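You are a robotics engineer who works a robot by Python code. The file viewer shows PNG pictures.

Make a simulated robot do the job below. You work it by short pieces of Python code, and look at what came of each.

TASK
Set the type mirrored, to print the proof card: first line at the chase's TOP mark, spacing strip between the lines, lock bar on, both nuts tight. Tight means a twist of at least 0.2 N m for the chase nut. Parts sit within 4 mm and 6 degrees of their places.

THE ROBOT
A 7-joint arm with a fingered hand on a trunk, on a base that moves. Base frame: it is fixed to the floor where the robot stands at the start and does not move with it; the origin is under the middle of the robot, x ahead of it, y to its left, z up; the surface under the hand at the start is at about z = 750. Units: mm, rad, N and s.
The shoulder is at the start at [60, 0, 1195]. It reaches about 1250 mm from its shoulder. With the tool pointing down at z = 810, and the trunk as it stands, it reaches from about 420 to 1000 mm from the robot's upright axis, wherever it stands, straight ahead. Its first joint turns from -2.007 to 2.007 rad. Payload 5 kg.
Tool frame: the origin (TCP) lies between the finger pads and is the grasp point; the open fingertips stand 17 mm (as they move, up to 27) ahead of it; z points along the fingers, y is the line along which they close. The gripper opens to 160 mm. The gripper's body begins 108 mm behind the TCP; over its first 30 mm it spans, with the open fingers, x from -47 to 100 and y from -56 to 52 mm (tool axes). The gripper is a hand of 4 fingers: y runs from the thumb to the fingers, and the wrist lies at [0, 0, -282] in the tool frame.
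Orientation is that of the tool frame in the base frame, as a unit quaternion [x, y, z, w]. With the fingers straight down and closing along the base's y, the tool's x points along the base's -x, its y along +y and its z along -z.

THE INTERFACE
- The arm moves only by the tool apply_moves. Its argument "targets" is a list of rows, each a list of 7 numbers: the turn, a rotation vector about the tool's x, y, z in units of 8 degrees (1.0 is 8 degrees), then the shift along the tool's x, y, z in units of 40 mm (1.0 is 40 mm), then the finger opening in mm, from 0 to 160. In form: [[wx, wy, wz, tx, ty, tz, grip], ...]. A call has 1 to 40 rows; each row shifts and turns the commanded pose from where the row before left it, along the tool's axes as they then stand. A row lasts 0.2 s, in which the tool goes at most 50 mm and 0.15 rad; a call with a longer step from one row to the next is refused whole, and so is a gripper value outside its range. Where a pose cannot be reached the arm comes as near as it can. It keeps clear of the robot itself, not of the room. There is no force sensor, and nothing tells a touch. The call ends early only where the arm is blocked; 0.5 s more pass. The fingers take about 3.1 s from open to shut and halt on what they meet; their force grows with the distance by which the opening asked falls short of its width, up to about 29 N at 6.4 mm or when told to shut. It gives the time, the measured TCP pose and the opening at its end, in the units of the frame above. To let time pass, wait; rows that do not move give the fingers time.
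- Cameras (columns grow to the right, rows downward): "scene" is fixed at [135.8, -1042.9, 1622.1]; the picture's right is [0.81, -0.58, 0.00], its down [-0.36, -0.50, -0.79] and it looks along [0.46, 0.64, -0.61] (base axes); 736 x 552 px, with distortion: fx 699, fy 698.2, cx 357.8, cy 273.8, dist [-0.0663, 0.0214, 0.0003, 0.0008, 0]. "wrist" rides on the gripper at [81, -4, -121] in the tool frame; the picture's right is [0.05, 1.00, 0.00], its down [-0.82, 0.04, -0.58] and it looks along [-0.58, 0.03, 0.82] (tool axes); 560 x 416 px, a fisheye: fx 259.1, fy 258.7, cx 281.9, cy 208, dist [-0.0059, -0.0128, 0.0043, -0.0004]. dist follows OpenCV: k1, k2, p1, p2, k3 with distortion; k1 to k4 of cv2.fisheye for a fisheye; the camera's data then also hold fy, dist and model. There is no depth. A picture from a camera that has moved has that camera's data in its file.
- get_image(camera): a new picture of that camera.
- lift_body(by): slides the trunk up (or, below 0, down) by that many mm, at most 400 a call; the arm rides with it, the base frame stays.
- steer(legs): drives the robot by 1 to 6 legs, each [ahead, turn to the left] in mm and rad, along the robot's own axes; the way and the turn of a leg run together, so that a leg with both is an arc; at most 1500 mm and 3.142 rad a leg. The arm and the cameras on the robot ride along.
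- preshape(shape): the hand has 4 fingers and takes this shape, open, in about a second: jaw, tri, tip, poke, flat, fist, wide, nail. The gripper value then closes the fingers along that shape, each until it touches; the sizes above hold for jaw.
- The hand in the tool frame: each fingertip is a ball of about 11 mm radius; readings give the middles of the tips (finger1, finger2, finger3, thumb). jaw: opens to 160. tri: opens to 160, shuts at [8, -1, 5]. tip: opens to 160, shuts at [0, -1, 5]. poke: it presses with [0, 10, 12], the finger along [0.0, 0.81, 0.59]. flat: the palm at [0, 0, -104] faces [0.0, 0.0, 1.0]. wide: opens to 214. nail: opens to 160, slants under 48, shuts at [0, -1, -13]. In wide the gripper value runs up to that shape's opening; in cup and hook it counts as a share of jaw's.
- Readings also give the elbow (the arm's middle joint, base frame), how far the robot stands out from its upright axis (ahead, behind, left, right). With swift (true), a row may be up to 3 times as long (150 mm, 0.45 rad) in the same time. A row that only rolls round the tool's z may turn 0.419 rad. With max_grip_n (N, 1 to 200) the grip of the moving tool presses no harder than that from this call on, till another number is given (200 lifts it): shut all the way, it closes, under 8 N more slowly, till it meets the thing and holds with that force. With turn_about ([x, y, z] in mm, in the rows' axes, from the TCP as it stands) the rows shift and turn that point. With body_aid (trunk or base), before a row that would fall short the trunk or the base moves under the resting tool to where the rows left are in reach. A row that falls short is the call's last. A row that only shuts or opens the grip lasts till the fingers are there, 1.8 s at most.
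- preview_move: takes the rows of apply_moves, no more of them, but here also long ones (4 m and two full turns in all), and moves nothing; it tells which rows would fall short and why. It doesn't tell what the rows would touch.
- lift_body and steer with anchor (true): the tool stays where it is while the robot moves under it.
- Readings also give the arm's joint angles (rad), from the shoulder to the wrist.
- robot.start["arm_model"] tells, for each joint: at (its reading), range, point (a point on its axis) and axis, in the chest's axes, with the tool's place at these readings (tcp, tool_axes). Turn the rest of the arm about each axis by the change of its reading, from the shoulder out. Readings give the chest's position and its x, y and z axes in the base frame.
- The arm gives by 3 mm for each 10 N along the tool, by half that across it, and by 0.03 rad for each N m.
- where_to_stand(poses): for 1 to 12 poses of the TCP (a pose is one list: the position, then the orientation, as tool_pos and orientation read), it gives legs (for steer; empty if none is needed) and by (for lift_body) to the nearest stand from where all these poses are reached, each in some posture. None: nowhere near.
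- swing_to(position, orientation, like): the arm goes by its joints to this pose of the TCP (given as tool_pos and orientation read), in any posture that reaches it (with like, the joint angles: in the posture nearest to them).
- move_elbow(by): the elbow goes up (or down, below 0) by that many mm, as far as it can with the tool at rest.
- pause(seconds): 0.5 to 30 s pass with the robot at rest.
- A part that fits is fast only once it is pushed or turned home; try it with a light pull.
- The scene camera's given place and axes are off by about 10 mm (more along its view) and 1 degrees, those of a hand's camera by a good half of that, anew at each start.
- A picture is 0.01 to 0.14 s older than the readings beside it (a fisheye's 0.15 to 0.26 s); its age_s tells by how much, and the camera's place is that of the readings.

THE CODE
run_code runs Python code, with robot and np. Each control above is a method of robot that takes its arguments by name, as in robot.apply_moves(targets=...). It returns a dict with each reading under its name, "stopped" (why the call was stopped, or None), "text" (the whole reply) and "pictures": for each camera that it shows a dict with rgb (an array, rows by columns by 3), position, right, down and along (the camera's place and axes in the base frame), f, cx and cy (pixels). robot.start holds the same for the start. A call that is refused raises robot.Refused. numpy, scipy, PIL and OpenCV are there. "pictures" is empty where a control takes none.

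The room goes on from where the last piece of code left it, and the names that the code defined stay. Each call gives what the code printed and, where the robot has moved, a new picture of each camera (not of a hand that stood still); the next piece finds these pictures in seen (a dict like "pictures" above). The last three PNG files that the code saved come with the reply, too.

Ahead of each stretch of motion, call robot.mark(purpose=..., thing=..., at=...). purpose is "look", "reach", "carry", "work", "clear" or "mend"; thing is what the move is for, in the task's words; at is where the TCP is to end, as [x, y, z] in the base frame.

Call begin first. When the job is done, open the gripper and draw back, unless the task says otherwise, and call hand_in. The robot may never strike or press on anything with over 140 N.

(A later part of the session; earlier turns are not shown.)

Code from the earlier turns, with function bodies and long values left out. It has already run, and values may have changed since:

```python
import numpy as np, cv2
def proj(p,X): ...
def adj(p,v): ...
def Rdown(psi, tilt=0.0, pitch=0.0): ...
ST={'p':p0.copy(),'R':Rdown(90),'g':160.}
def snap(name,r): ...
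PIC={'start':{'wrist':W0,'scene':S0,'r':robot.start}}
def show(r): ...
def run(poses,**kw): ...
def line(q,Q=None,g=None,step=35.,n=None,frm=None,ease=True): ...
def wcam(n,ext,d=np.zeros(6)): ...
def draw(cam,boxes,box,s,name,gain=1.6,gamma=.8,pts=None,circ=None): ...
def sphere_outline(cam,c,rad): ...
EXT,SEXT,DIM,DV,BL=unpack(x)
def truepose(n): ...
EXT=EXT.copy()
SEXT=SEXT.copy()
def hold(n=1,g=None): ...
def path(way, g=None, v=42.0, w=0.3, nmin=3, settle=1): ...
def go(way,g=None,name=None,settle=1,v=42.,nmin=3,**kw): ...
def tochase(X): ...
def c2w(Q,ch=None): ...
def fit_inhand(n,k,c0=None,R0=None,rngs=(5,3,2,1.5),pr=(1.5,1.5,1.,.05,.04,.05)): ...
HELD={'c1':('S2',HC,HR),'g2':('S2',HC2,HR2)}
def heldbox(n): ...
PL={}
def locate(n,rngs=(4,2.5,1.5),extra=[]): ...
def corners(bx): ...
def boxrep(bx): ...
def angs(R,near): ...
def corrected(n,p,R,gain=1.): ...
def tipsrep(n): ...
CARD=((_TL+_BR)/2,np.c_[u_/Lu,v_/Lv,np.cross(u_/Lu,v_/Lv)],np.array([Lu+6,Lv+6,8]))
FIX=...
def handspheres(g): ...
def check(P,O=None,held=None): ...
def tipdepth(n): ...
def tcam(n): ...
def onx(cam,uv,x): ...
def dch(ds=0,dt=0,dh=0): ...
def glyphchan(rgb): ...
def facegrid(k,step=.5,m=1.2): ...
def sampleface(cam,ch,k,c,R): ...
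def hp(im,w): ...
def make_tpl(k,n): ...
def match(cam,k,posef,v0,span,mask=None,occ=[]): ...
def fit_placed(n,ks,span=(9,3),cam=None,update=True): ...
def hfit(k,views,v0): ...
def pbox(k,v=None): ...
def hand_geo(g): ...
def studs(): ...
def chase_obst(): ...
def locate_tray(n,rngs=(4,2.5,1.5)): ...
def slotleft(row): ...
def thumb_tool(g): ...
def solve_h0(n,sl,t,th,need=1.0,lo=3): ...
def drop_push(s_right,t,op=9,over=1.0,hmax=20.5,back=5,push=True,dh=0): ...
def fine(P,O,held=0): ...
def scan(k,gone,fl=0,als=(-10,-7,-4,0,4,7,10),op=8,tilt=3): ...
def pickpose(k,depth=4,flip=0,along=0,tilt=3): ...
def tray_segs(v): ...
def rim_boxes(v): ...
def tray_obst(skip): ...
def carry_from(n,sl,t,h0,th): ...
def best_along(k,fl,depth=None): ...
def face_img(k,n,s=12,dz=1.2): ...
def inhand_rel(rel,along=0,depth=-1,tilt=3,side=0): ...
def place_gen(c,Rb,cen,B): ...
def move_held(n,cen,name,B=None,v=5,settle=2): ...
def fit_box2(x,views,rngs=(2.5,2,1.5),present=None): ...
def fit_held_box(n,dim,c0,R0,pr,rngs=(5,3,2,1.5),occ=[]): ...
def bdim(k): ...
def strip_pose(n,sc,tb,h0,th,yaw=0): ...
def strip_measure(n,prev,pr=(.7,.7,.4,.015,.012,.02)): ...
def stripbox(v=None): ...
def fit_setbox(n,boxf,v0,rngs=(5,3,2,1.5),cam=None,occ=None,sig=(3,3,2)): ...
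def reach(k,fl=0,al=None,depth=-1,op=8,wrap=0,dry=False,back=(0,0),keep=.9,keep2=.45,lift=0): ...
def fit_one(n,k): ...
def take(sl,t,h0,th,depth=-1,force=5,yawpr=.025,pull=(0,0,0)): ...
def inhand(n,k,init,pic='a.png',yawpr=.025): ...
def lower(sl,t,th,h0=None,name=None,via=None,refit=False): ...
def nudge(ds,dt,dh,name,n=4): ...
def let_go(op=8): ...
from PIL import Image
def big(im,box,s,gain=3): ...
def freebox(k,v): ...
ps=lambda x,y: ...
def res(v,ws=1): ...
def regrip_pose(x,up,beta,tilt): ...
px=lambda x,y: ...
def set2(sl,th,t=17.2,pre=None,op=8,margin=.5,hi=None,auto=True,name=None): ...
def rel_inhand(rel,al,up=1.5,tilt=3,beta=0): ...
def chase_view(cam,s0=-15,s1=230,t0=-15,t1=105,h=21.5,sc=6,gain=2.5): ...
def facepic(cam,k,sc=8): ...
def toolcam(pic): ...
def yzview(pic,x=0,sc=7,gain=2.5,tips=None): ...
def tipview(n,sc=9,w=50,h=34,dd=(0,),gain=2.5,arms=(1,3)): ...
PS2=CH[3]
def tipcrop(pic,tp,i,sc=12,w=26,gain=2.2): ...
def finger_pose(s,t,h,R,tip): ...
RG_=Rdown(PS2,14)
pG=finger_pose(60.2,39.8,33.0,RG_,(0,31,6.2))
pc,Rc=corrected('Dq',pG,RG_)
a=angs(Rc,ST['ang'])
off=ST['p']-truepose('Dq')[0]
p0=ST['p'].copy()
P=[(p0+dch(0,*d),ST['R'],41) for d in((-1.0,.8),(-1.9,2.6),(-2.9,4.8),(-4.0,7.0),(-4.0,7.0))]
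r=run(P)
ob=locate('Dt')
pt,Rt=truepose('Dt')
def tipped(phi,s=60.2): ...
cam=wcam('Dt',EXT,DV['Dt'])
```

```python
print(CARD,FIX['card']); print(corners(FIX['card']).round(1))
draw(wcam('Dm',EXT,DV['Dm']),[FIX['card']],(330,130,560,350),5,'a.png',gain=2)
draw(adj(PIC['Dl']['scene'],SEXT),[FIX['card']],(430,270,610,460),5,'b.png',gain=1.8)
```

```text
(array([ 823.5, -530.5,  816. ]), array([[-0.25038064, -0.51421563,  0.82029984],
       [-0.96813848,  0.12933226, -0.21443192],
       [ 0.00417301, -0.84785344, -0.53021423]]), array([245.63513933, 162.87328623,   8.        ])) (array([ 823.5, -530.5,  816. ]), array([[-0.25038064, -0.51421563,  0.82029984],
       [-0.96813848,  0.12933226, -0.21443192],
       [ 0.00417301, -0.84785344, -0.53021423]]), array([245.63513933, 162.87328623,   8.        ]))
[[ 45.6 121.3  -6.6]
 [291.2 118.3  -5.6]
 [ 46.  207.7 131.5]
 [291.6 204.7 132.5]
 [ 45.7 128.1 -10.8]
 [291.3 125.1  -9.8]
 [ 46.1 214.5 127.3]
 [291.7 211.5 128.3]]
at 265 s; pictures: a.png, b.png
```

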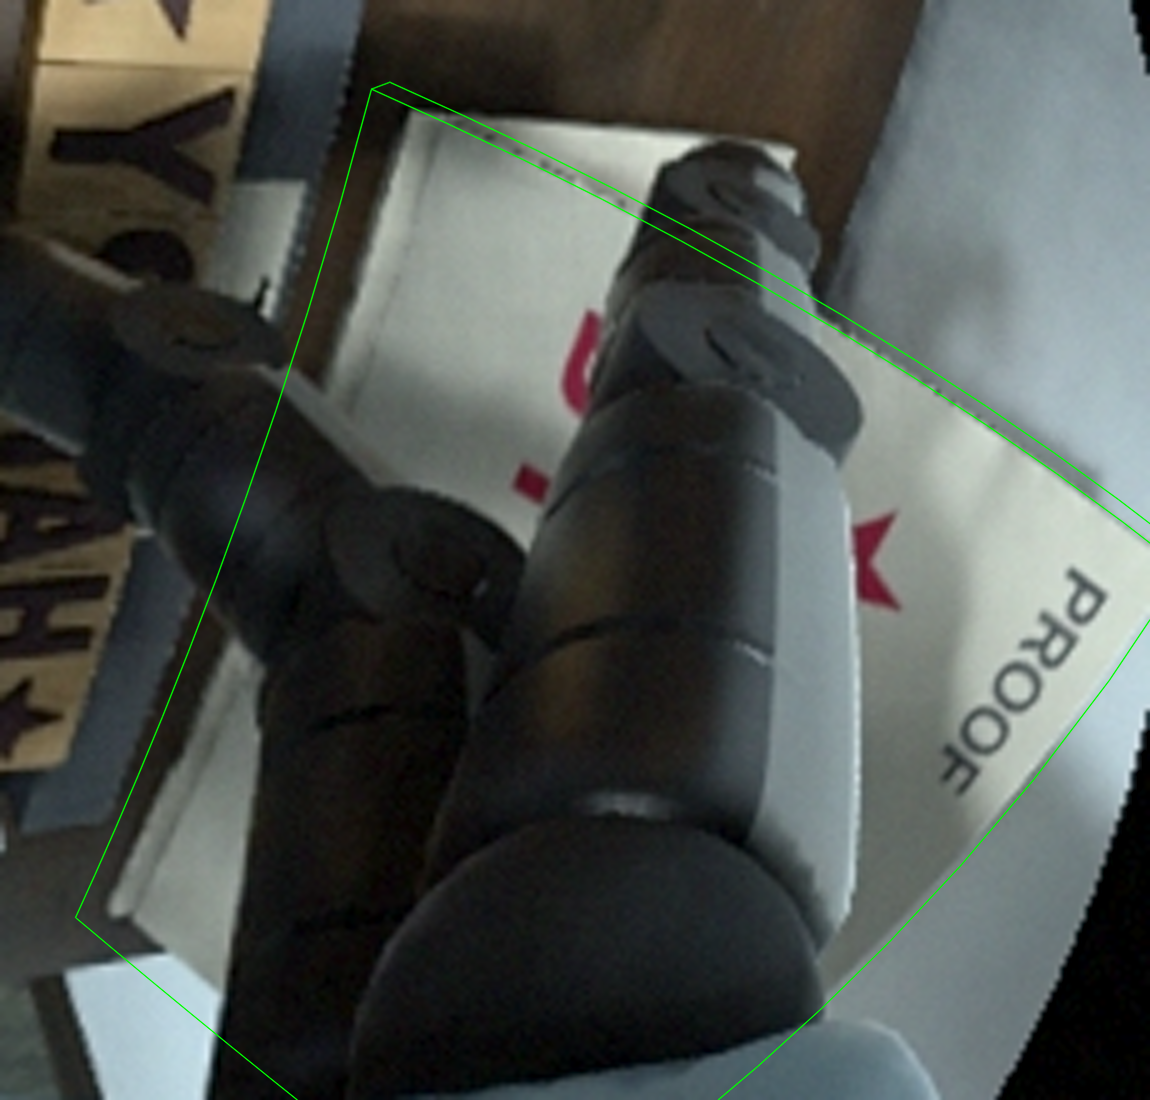

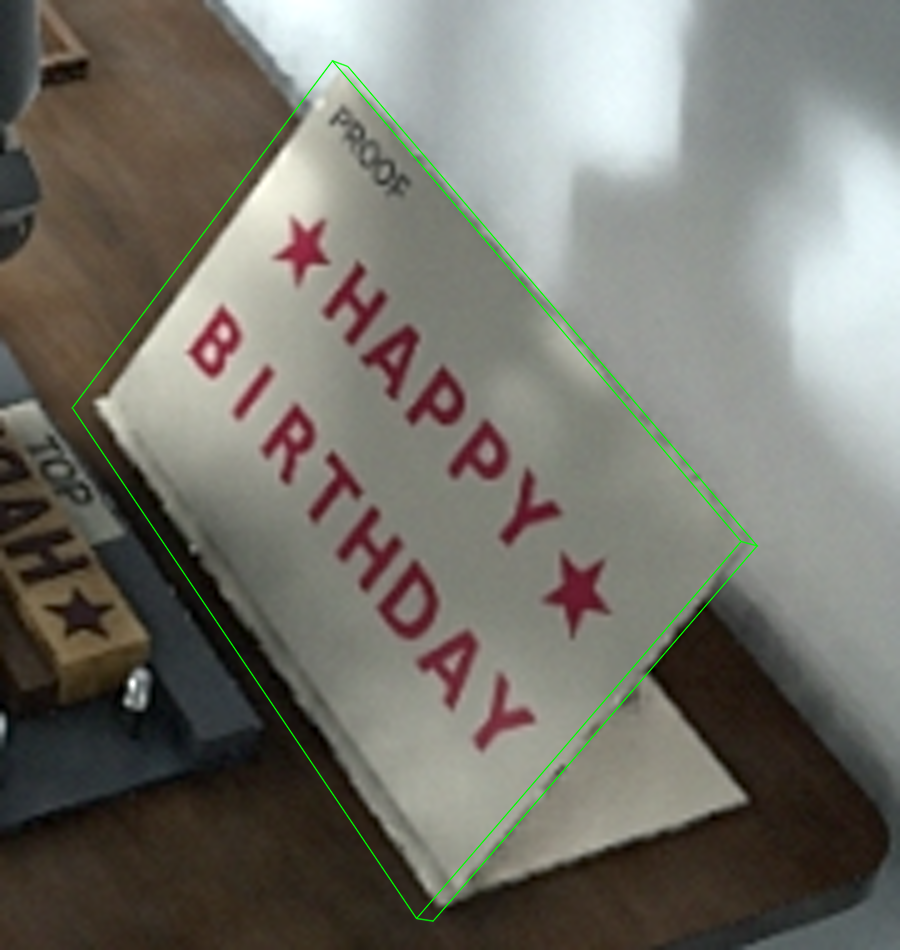

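```python
def cardview(cam,off,s0=55,s1=135,h0=15,h1=105,sc=2):
    S,H=np.meshgrid(np.arange(s0,s1,1/sc),np.arange(h1,h0,-1/sc));T=129.5+.625*H+off
    X=c2w([0,0,0])+S[...,None]*dch(1,0,0)+T[...,None]*dch(0,1,0)+H[...,None]*dch(0,0,1)
    uv=proj(cam,X).astype(np.float32);f=cam['rgb'].astype(np.float32);ch=np.clip((f[...,0]-f[...,1])/(f.sum(-1)+20),0,1)
    return cv2.remap(ch,uv[...,0],uv[...,1],cv2.INTER_LINEAR)
cams_={'S':adj(PIC['Dl']['scene'],SEXT),'Dh':wcam('Dh',EXT,DV['Dh']),'Rm':wcam('Rm',EXT,DV['Rm']),'Dp':wcam('Dp',EXT,DV['Dp'])}
for a,b in (('S','Dh'),('S','Rm'),('Dh','Rm'),('Dh','Dp')):
    offs=np.arange(-10,10.1,.5);sc_=[np.corrcoef(cardview(cams_[a],o).ravel(),cardview(cams_[b],o).ravel())[0,1] for o in offs];print(a,b,offs[np.argmax(sc_)],round(max(sc_),2))
```

```text
S Dh 5.0 0.9
S Rm 2.0 0.94
Dh Rm -1.0 0.85
Dh Dp 0.0 0.66
at 265 s; pictures: none, as the robot has not moved
```

```python
RN=Rdown(PS2,5,6);FN=(0,25.3,-12.3)
pN=finger_pose(60.2,39.3,31.0,RN,FN);print(tochase(pN).round(1),tochase(pN+RN@[0,-28.4,-14]).round(1))
pc,Rc=corrected('Dt',pN,RN);a=angs(Rc,ST['ang'])
robot.mark(purpose='mend',thing='D type block',at=pN.tolist())
r=go([(ST['p']+dch(0,2,7),*ST['ang']),(pc+[0,0,32],*a)],41,v=10,settle=0)
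r=robot.preshape(shape='nail');show(r);ST['g']=160
r=run(hold(1,28),max_grip_n=200);show(r)
if r['grip_width']>32: r=run(hold(1,28));show(r)
snap('Du',r);print(r['fingertips'])
```

```text
[61.7 15.2 16.6] [ 60.5 -14.3  28. ]
t 266.9 pos [ 700.6 -390.3  803.9] err [-1.  -1.2 -1.5] rerr [ 0.11 -0.03  0.02] psi -13.5 g 40.3 stop None 
 tips [[29.8, 125.0, -14.6], [0.1, 30.7, 5.6], [-30.0, 124.6, -14.5], [0.0, -32.8, 4.2]] q [0.834, 1.019, 0.459, 1.618, -0.878, 0.609, 0.386]
t 267.8 pos [ 700.7 -389.9  804.1] err [-0.9 -0.8 -1.3] rerr [ 0.09 -0.19  0.03] psi -13.5 g 160.2 stop None 
 tips [[29.8, 125.0, -14.6], [0.0, 89.5, 7.2], [-30.0, 124.6, -14.5], [0.4, -90.0, 5.4]] q [0.834, 1.018, 0.459, 1.62, -0.88, 0.607, 0.386]
t 270.9 pos [ 700.7 -390.   804. ] err [-0.9 -0.9 -1.4] rerr [ 0.09 -0.19  0.03] psi -13.5 g 29.3 stop None 
 tips [[29.8, 125.0, -14.6], [-0.1, 24.9, -10.3], [-30.0, 124.6, -14.5], [0.1, -26.6, -13.8]] q [0.834, 1.018, 0.459, 1.62, -0.88, 0.607, 0.386]
[[29.8, 125.0, -14.6], [-0.1, 24.9, -10.3], [-30.0, 124.6, -14.5], [0.1, -26.6, -13.8]]
at 271 s; pictures: scene, wrist
```

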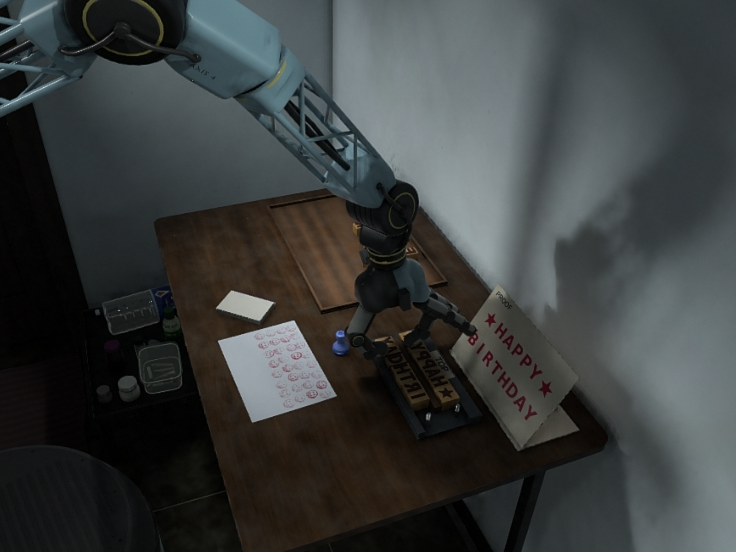

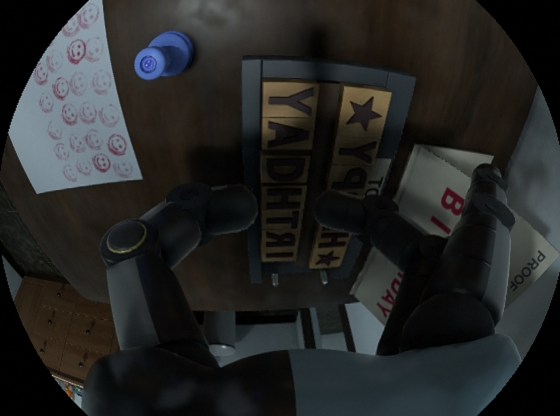

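```python
ob=locate('Du');pt,Rt=truepose('Du');print(DV['Du'].round(3),tochase(pt).round(1),angs(Rt,ST['ang']).round(1),tipsrep('Du'));fit_placed('Du',['I','H2','D','A2'],(3,3),update=False)
Image.fromarray(np.vstack([yzview(PIC['Du']['wrist'],gain=4,tips=PIC['Du']['r']['fingertips'][1::2])])).save('a.png')
Image.fromarray(np.hstack([tipcrop(PIC['Du']['wrist'],PIC['Du']['r']['fingertips'],i) for i in(3,1)])).save('b.png')
Image.fromarray(big(PIC['Du']['scene']['rgb'],(340,300,450,385),10,3.5)).save('c.png')
```

```text
[-0.291 -0.563 -0.05  -0.001  0.001  0.002] [60.3 15.2 48.9] [-13.8   5.2   6.2] [[27.9, 138.4, 71.5], [59.1, 39.1, 61.3], [87.4, 138.0, 77.8], [59.0, -12.5, 60.1]]
  I s 140.7..162.6 t 16.5 yaw 0.8  ncc 0.87 seen 1.00
  H2 s 73.8..95.7 t 16.9 yaw -1.2  ncc 0.80 seen 1.00
  D s 49.1..70.9 t 16.7 yaw 2.4  ncc 0.82 seen 1.00
  A2 s 22.8..44.7 t 17.4 yaw 0.2  ncc 0.85 seen 1.00
at 271 s; pictures: a.png, b.png, c.png
```

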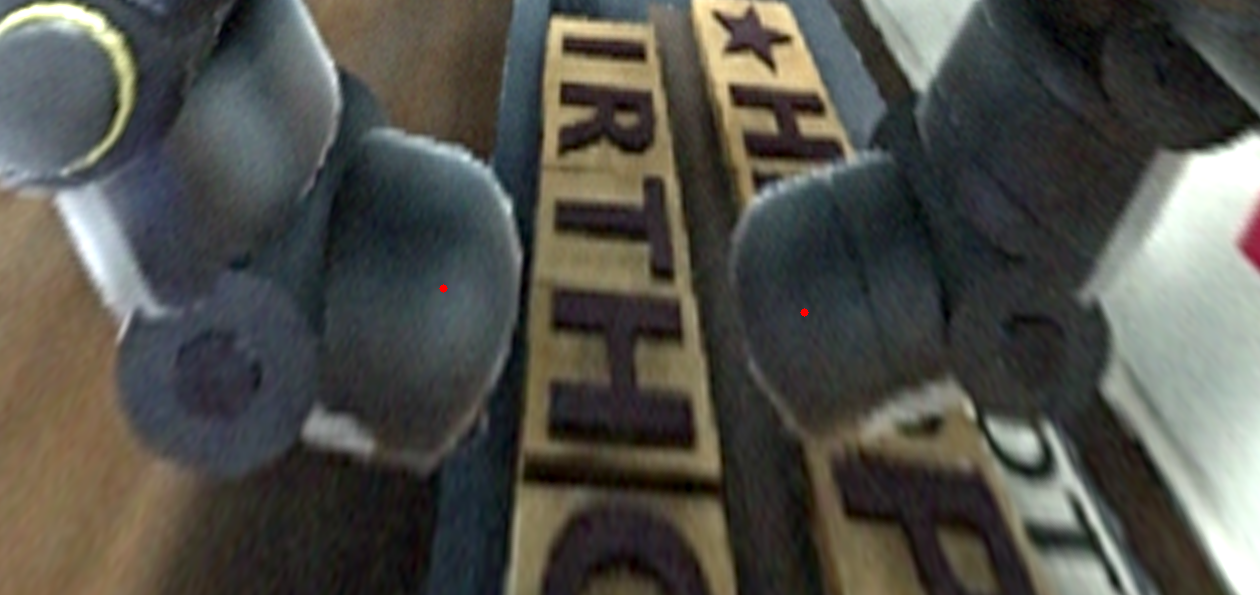

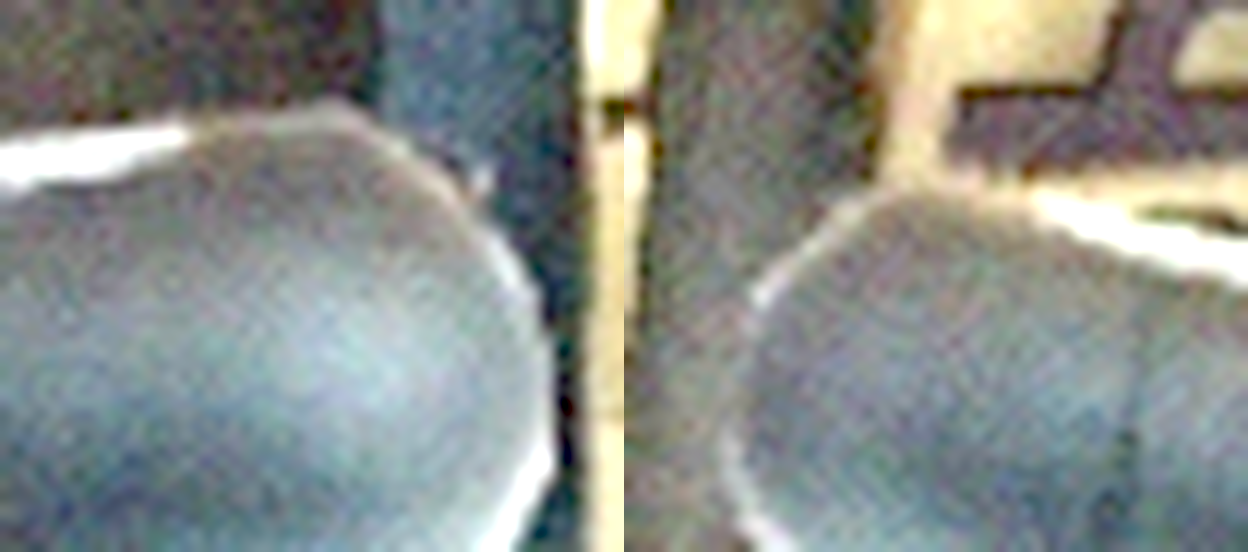

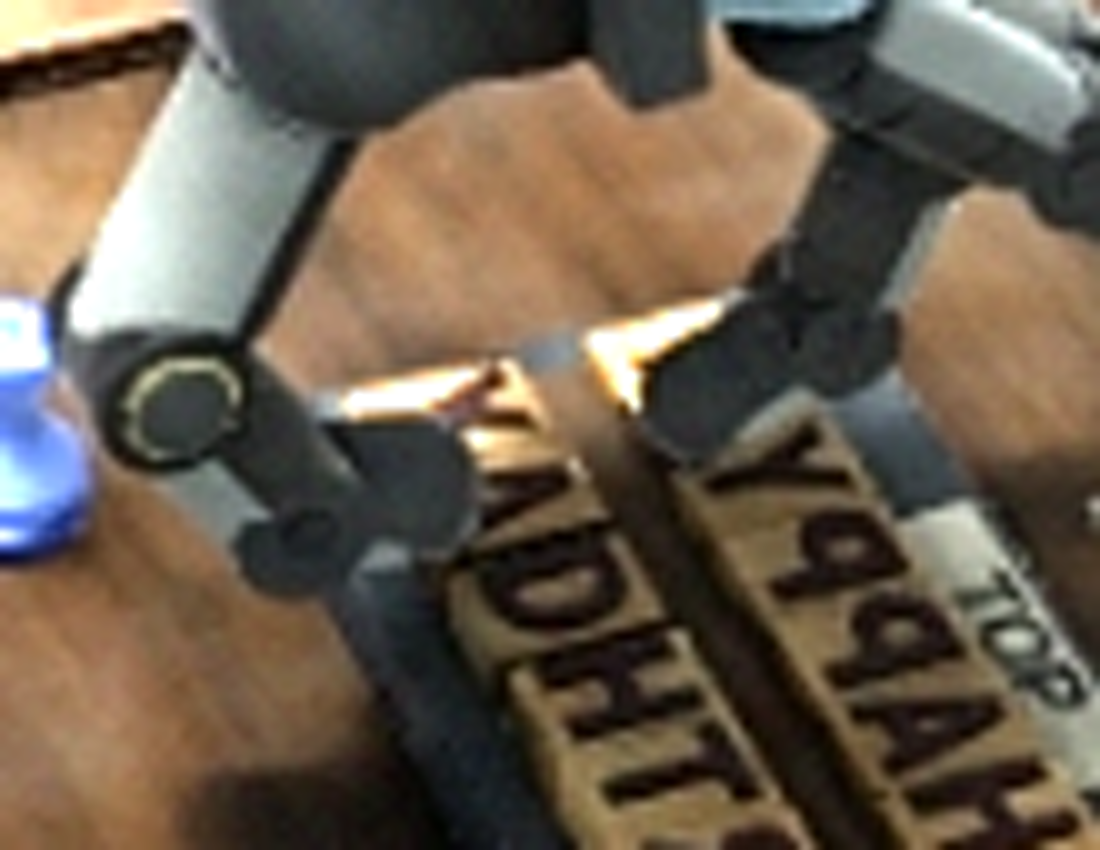

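```python
r=go([(ST['p']+dch(0,-.8,-26.5),*ST['ang'])],31.5,name='Dv',v=14,settle=1);ob=locate('Dv');pt,Rt=truepose('Dv')
print(DV['Dv'].round(3),tochase(pt).round(1),angs(Rt,ST['ang']).round(1),tipsrep('Dv'))
cam=wcam('Dv',EXT,DV['Dv']);draw(cam,[pbox('D',np.array([60.,16.4,1.5])),pbox('P2')],(180,130,400,270),6,'a.png',gain=3.5,pts=ob[2],circ=[sphere_outline(cam,pt+Rt@np.array(r['fingertips'][i]),a) for i,a in((1,10),(3,13))])
Image.fromarray(big(PIC['Dv']['scene']['rgb'],(340,300,500,400),7,3)).save('c.png')
```

```text
t 272.1 pos [ 699.3 -389.7  777. ] err [-1.5 -0.8 -1.9] rerr [ 0.09 -0.19  0.03] psi -13.5 g 30.1 stop None 
 tips [[29.8, 125.0, -14.6], [0.6, 25.9, -10.3], [-30.0, 124.6, -14.5], [0.5, -28.2, -13.8]] q [0.815, 1.052, 0.429, 1.607, -0.892, 0.574, 0.4]
[ 1.222 -1.557  0.517 -0.001 -0.001  0.003] [60.8 14.5 23.2] [-13.9   5.2   6.2] [[28.5, 137.7, 45.7], [58.9, 39.4, 35.6], [88.0, 137.3, 52.1], [59.0, -14.8, 34.2]]
at 272 s; pictures: scene, wrist, a.png, c.png
```

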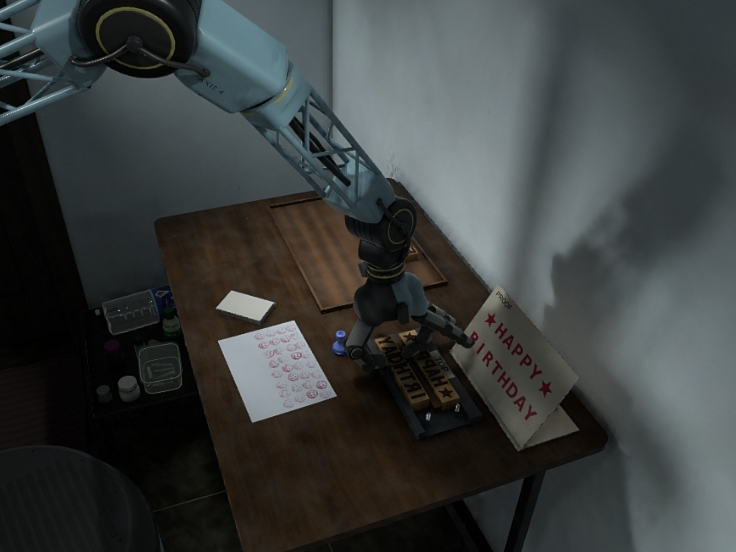

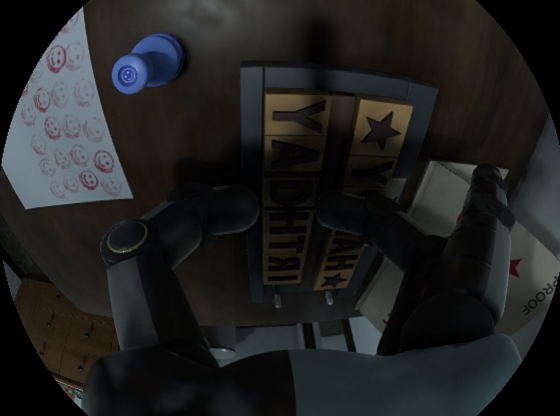

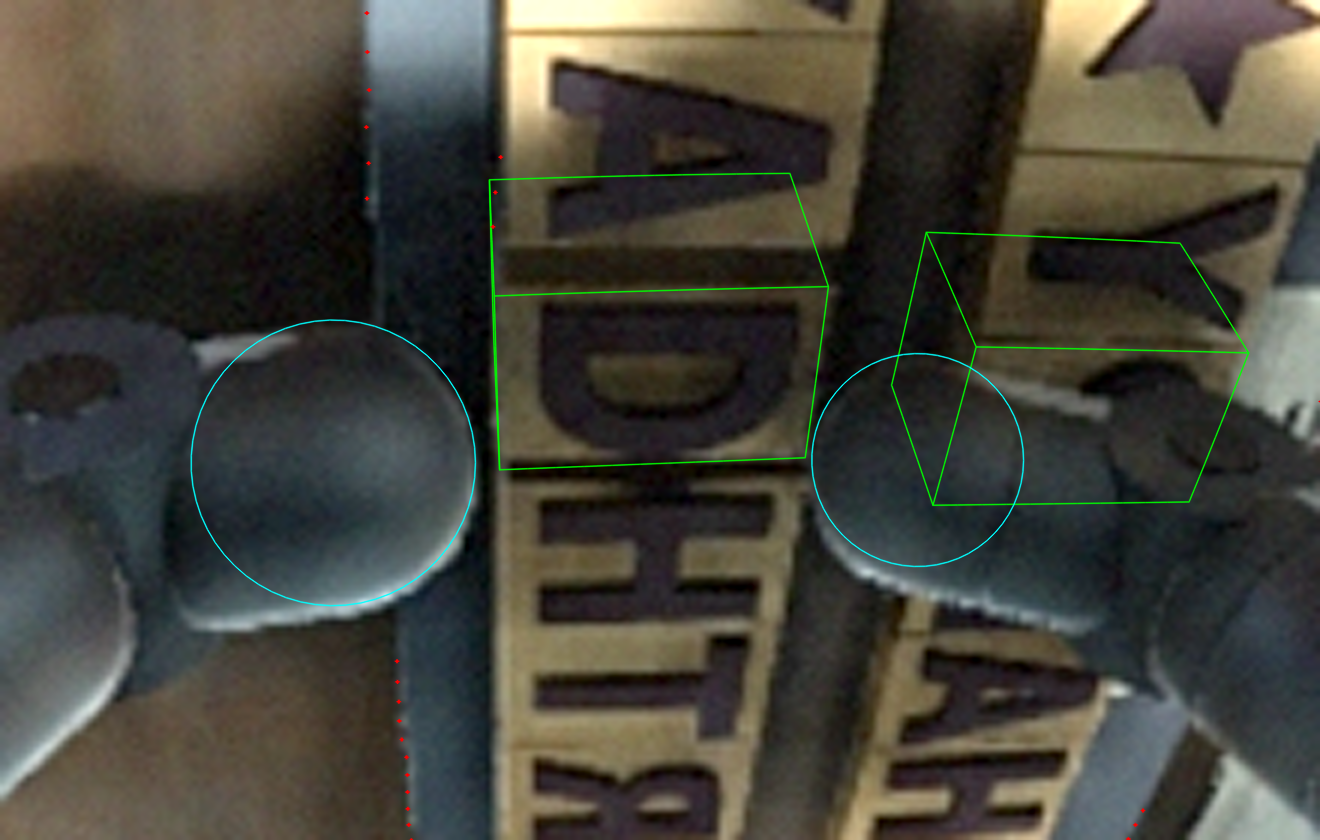

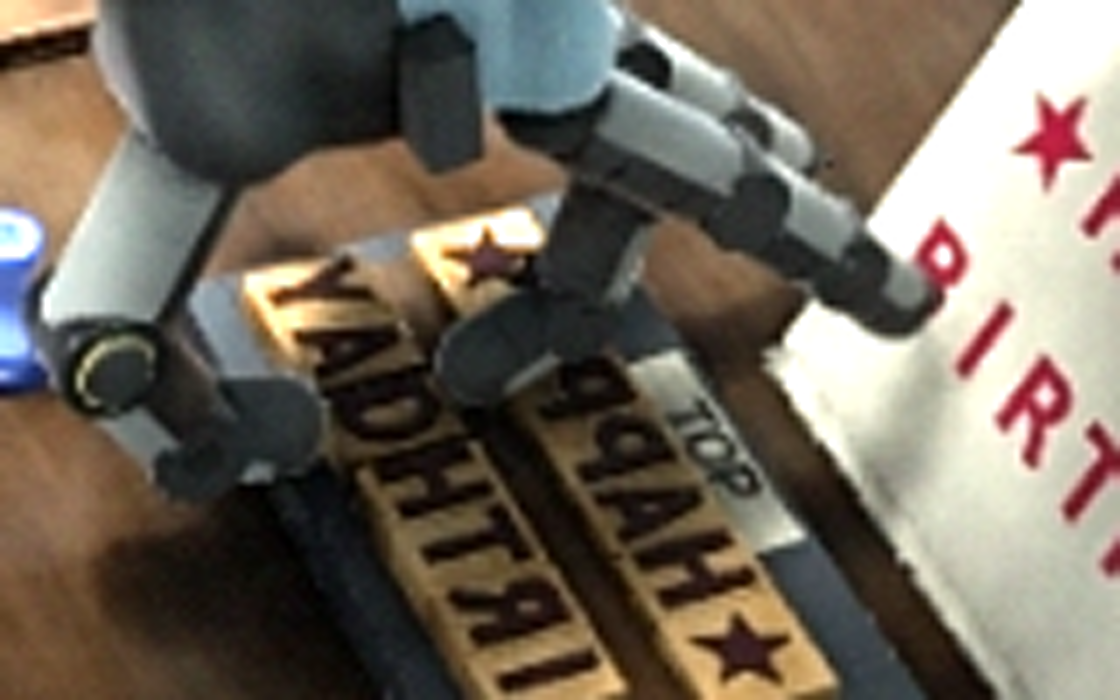

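```python
p0=ST['p'].copy();P=line(p0+dch(0,0,-5.6),n=3);r=run(P+[P[-1]]);show(r);snap('Dw',r);locate('Dw');print(tipsrep('Dw'))
r=run(hold(1,0),max_grip_n=5);show(r);snap('Dx',r);ob=locate('Dx');pt,Rt=truepose('Dx');print(tochase(pt).round(1),tipsrep('Dx'))
cam=wcam('Dx',EXT,DV['Dx']);draw(cam,[pbox('D',np.array([60.,16.4,1.5]))],(180,130,400,270),6,'a.png',gain=3.5,circ=[sphere_outline(cam,pt+Rt@np.array(r['fingertips'][i]),a) for i,a in((1,10),(3,13))])
Image.fromarray(big(PIC['Dx']['scene']['rgb'],(340,300,500,400),7,3)).save('c.png')
```

```text
t 273.3 pos [ 700.6 -390.5  772.8] err [-0.2 -1.6 -0.5] rerr [-0.08 -0.18 -0.07] psi -13.5 g 32.0 stop None 
 tips [[29.8, 125.0, -14.6], [0.1, 25.9, -11.9], [-30.0, 124.6, -14.5], [0.5, -28.2, -13.8]] q [0.812, 1.059, 0.422, 1.606, -0.895, 0.565, 0.403]
[[28.9, 137.4, 40.3], [59.7, 39.0, 31.6], [88.3, 137.0, 46.5], [59.6, -15.1, 28.4]]
t 274.6 pos [ 701.1 -390.4  772.8] err [ 0.3 -1.5 -0.5] rerr [-0.08 -0.18 -0.07] psi -13.5 g 27.9 stop None 
 tips [[30.3, 114.6, -7.2], [1.1, 25.3, -12.9], [-29.7, 114.2, -6.0], [-0.5, -24.4, -13.8]] q [0.812, 1.061, 0.422, 1.604, -0.895, 0.567, 0.403]
[61.2 14.7 17.3] [[29.1, 128.1, 31.7], [58.4, 38.7, 32.3], [88.9, 127.8, 36.9], [60.4, -10.9, 28.8]]
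at 275 s; pictures: scene, wrist, a.png, c.png
```

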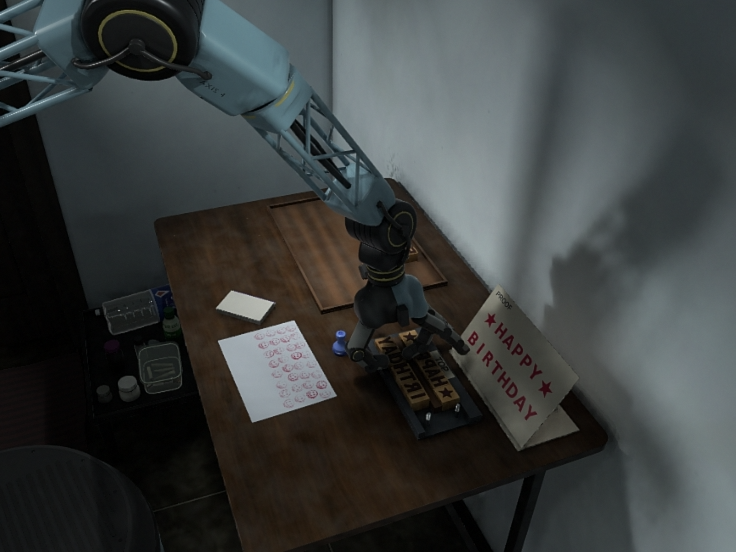

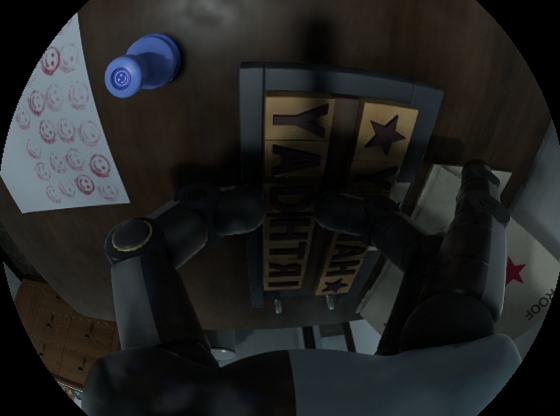

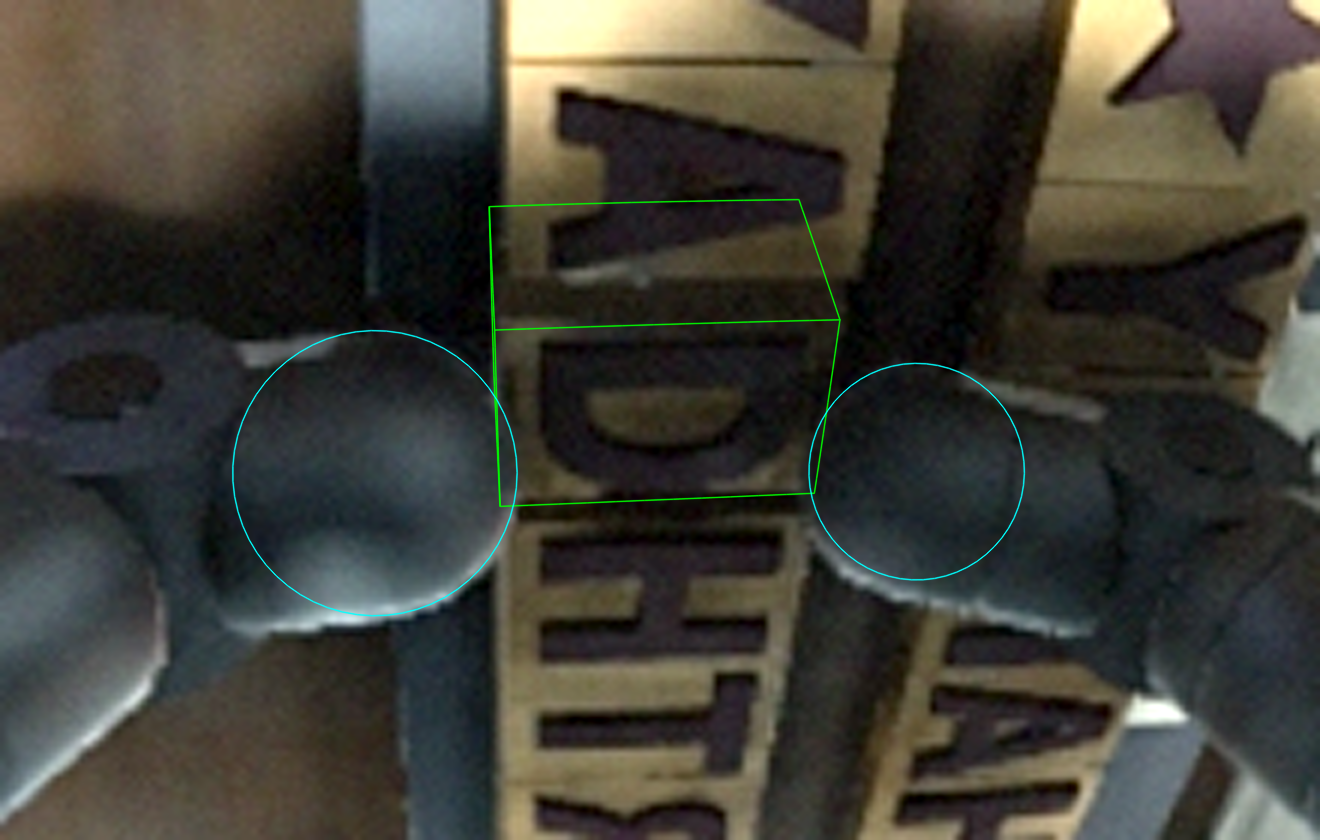

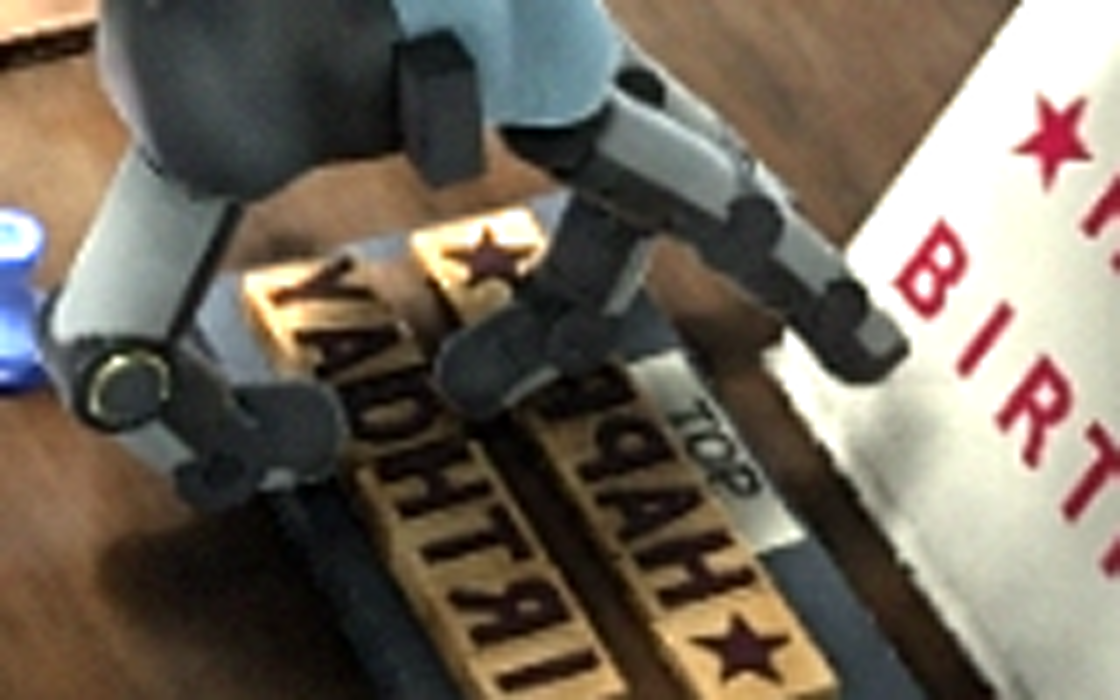

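```python
cD,RbD,dD=pbox('D',np.array([60.,16.4,1.5]));pt,Rt=truepose('Dx');HELD['Dx']=('D',Rt.T@(cD-pt),Rt.T@RbD)
p0=ST['p'].copy()
for hs in ((.6,1.2,1.8),(2.4,3.0,3.6),(4.4,5.4,6.6),(8,10,10)):
    r=run([(p0+[0,0,h],ST['R'],0) for h in hs]);print(hs[-1],r['tool_pos'],r['grip_width'],r['fingertips'][1::2])
    if r['grip_width']<15: break
snap('Dy',r);locate('Dy');print(tipsrep('Dy'))
HELD['Dy']=HELD['Dx'];cam=wcam('Dy',EXT,DV['Dy']);draw(cam,heldbox('Dy'),(180,130,400,270),6,'a.png',gain=3.5)
Image.fromarray(big(PIC['Dy']['scene']['rgb'],(340,300,500,400),7,3)).save('c.png')
```

```text
1.8 [700.4, -388.8, 773.7] 27.0 [[0.4, 25.1, -12.7], [-0.9, -23.5, -15.0]]
3.6 [699.9, -390.5, 774.9] 25.0 [[0.4, 24.4, -12.0], [0.1, -23.1, -13.7]]
6.6 [700.1, -390.4, 777.6] 24.8 [[-0.2, 23.4, -11.4], [0.1, -23.1, -13.7]]
10 [699.6, -390.9, 782.2] 24.8 [[-0.2, 23.4, -11.4], [0.1, -23.1, -13.7]]
[[30.7, 115.8, 30.6], [60.0, 37.3, 39.8], [89.8, 115.8, 36.0], [59.9, -9.2, 37.9]]
at 278 s; pictures: scene, wrist, a.png, c.png
```

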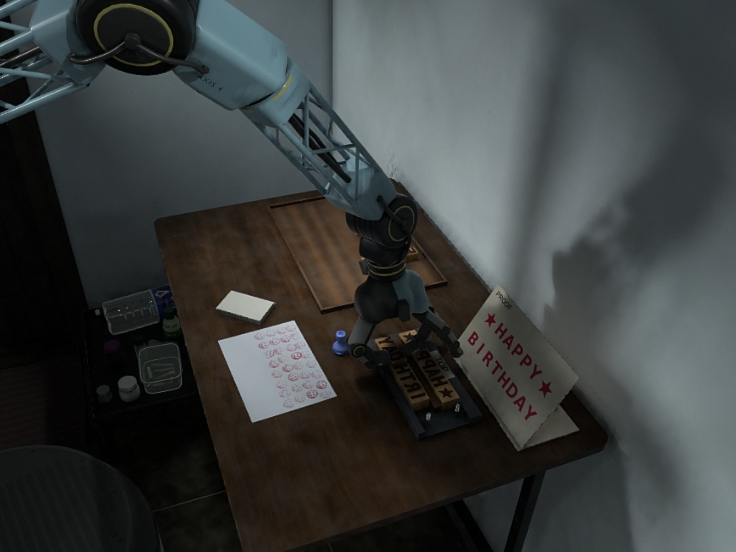

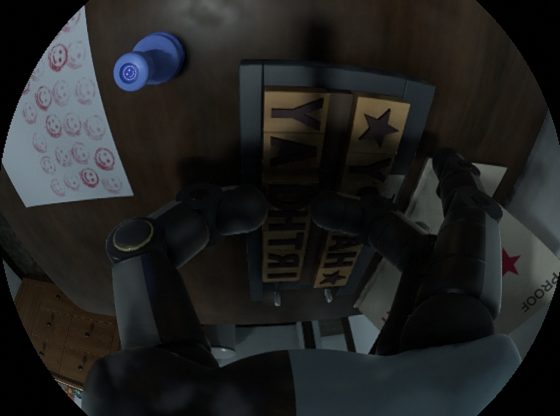

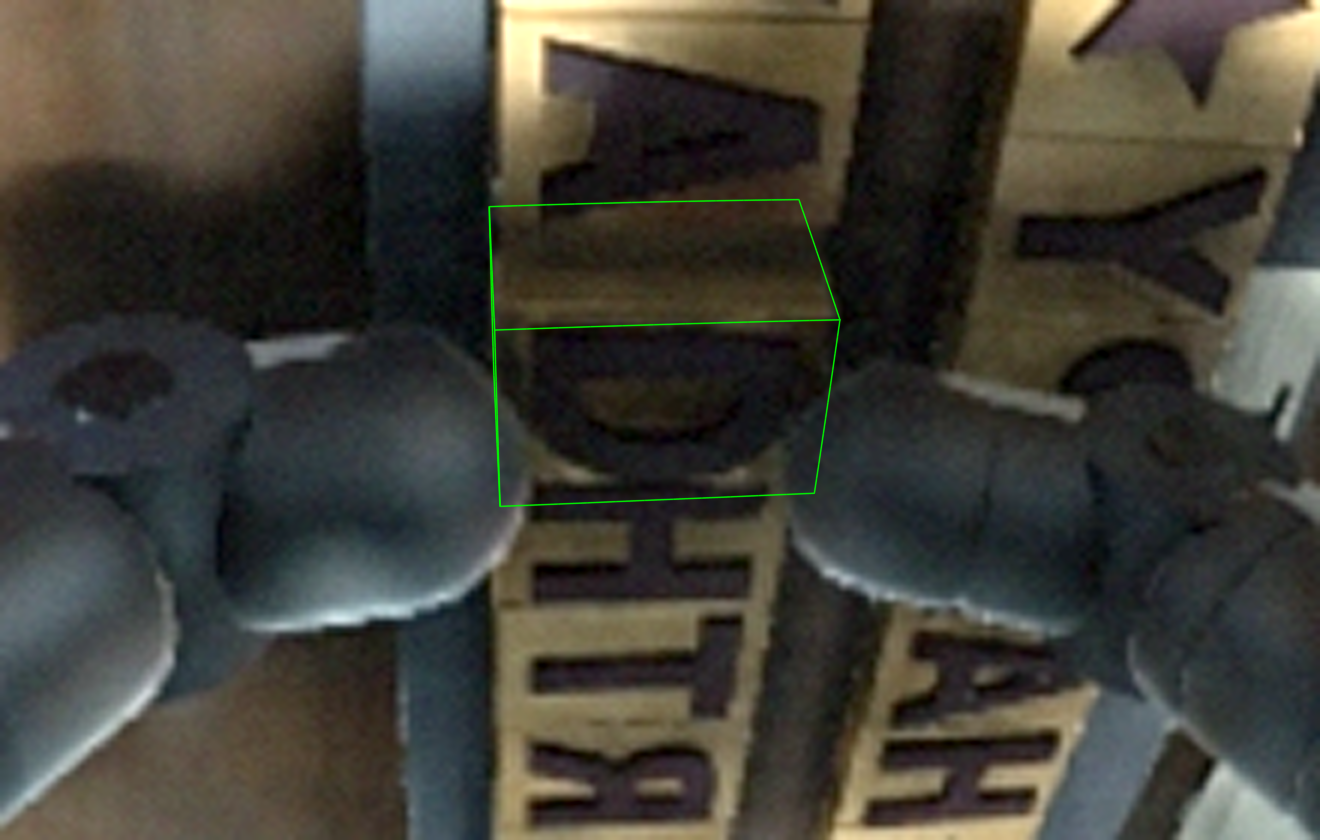

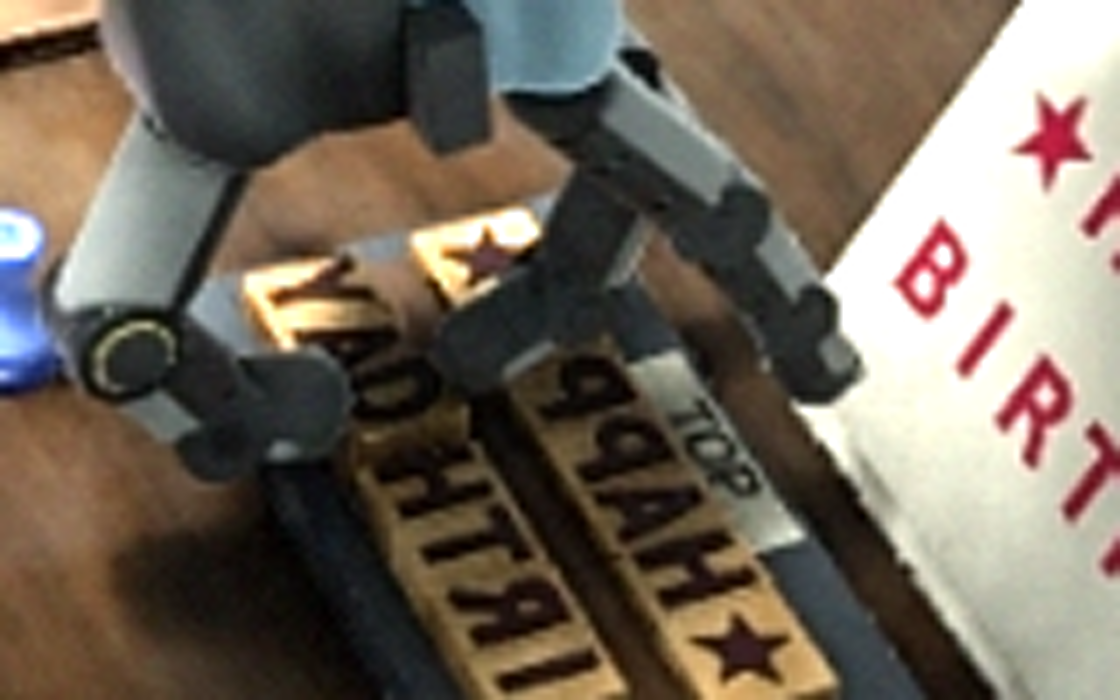

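```python
P=line(ST['p']+[0,0,26],n=5);r=run(P+[P[-1]]);show(r);snap('Dz',r);PLD=PL.pop('D')
k,c0,R0=HELD['Dx'];c_,R_,v=fit_inhand('Dz','D',c0+[0,0,2.5],R0,pr=(1.5,1.,1.5,.06,.08,.05),rngs=(4,3,2,1.5));HELD['Dz']=('D',c_,R_);ob=locate('Dz')
print(v[:3].round(1),np.degrees(v[3:]).round(1),boxrep(heldbox('Dz')[0]),tipdepth('Dz'))
cam=wcam('Dz',EXT,DV['Dz']);draw(cam,heldbox('Dz'),(220,140,360,250),9,'a.png',gain=4)
draw(adj(PIC['Dz']['scene'],SEXT),heldbox('Dz'),(360,310,440,380),12,'c.png',gain=3.5)
```

```text
t 279.3 pos [ 700.4 -389.6  807.7] err [-0.4 -0.7 -1.6] rerr [ 0.11 -0.03  0.02] psi -13.5 g 24.7 stop None 
 tips [[29.9, 101.0, 1.6], [-0.2, 23.4, -11.4], [-29.4, 101.0, 2.5], [0.1, -23.1, -13.7]] q [0.827, 1.009, 0.449, 1.621, -0.859, 0.604, 0.37]
[ 0.6  0.2 -0.5] [-4.8  0.4  1.4] centre [59.2 17.3 43.9] yaw 0.6 pitch -4.7 roll 0.4 | s 48.0..70.2 t 2.2..34.1 low 32.0 [[21.9, -0.4, 9.0], [-24.6, 0.2, 11.0]]
at 279 s; pictures: scene, wrist, a.png, c.png
```

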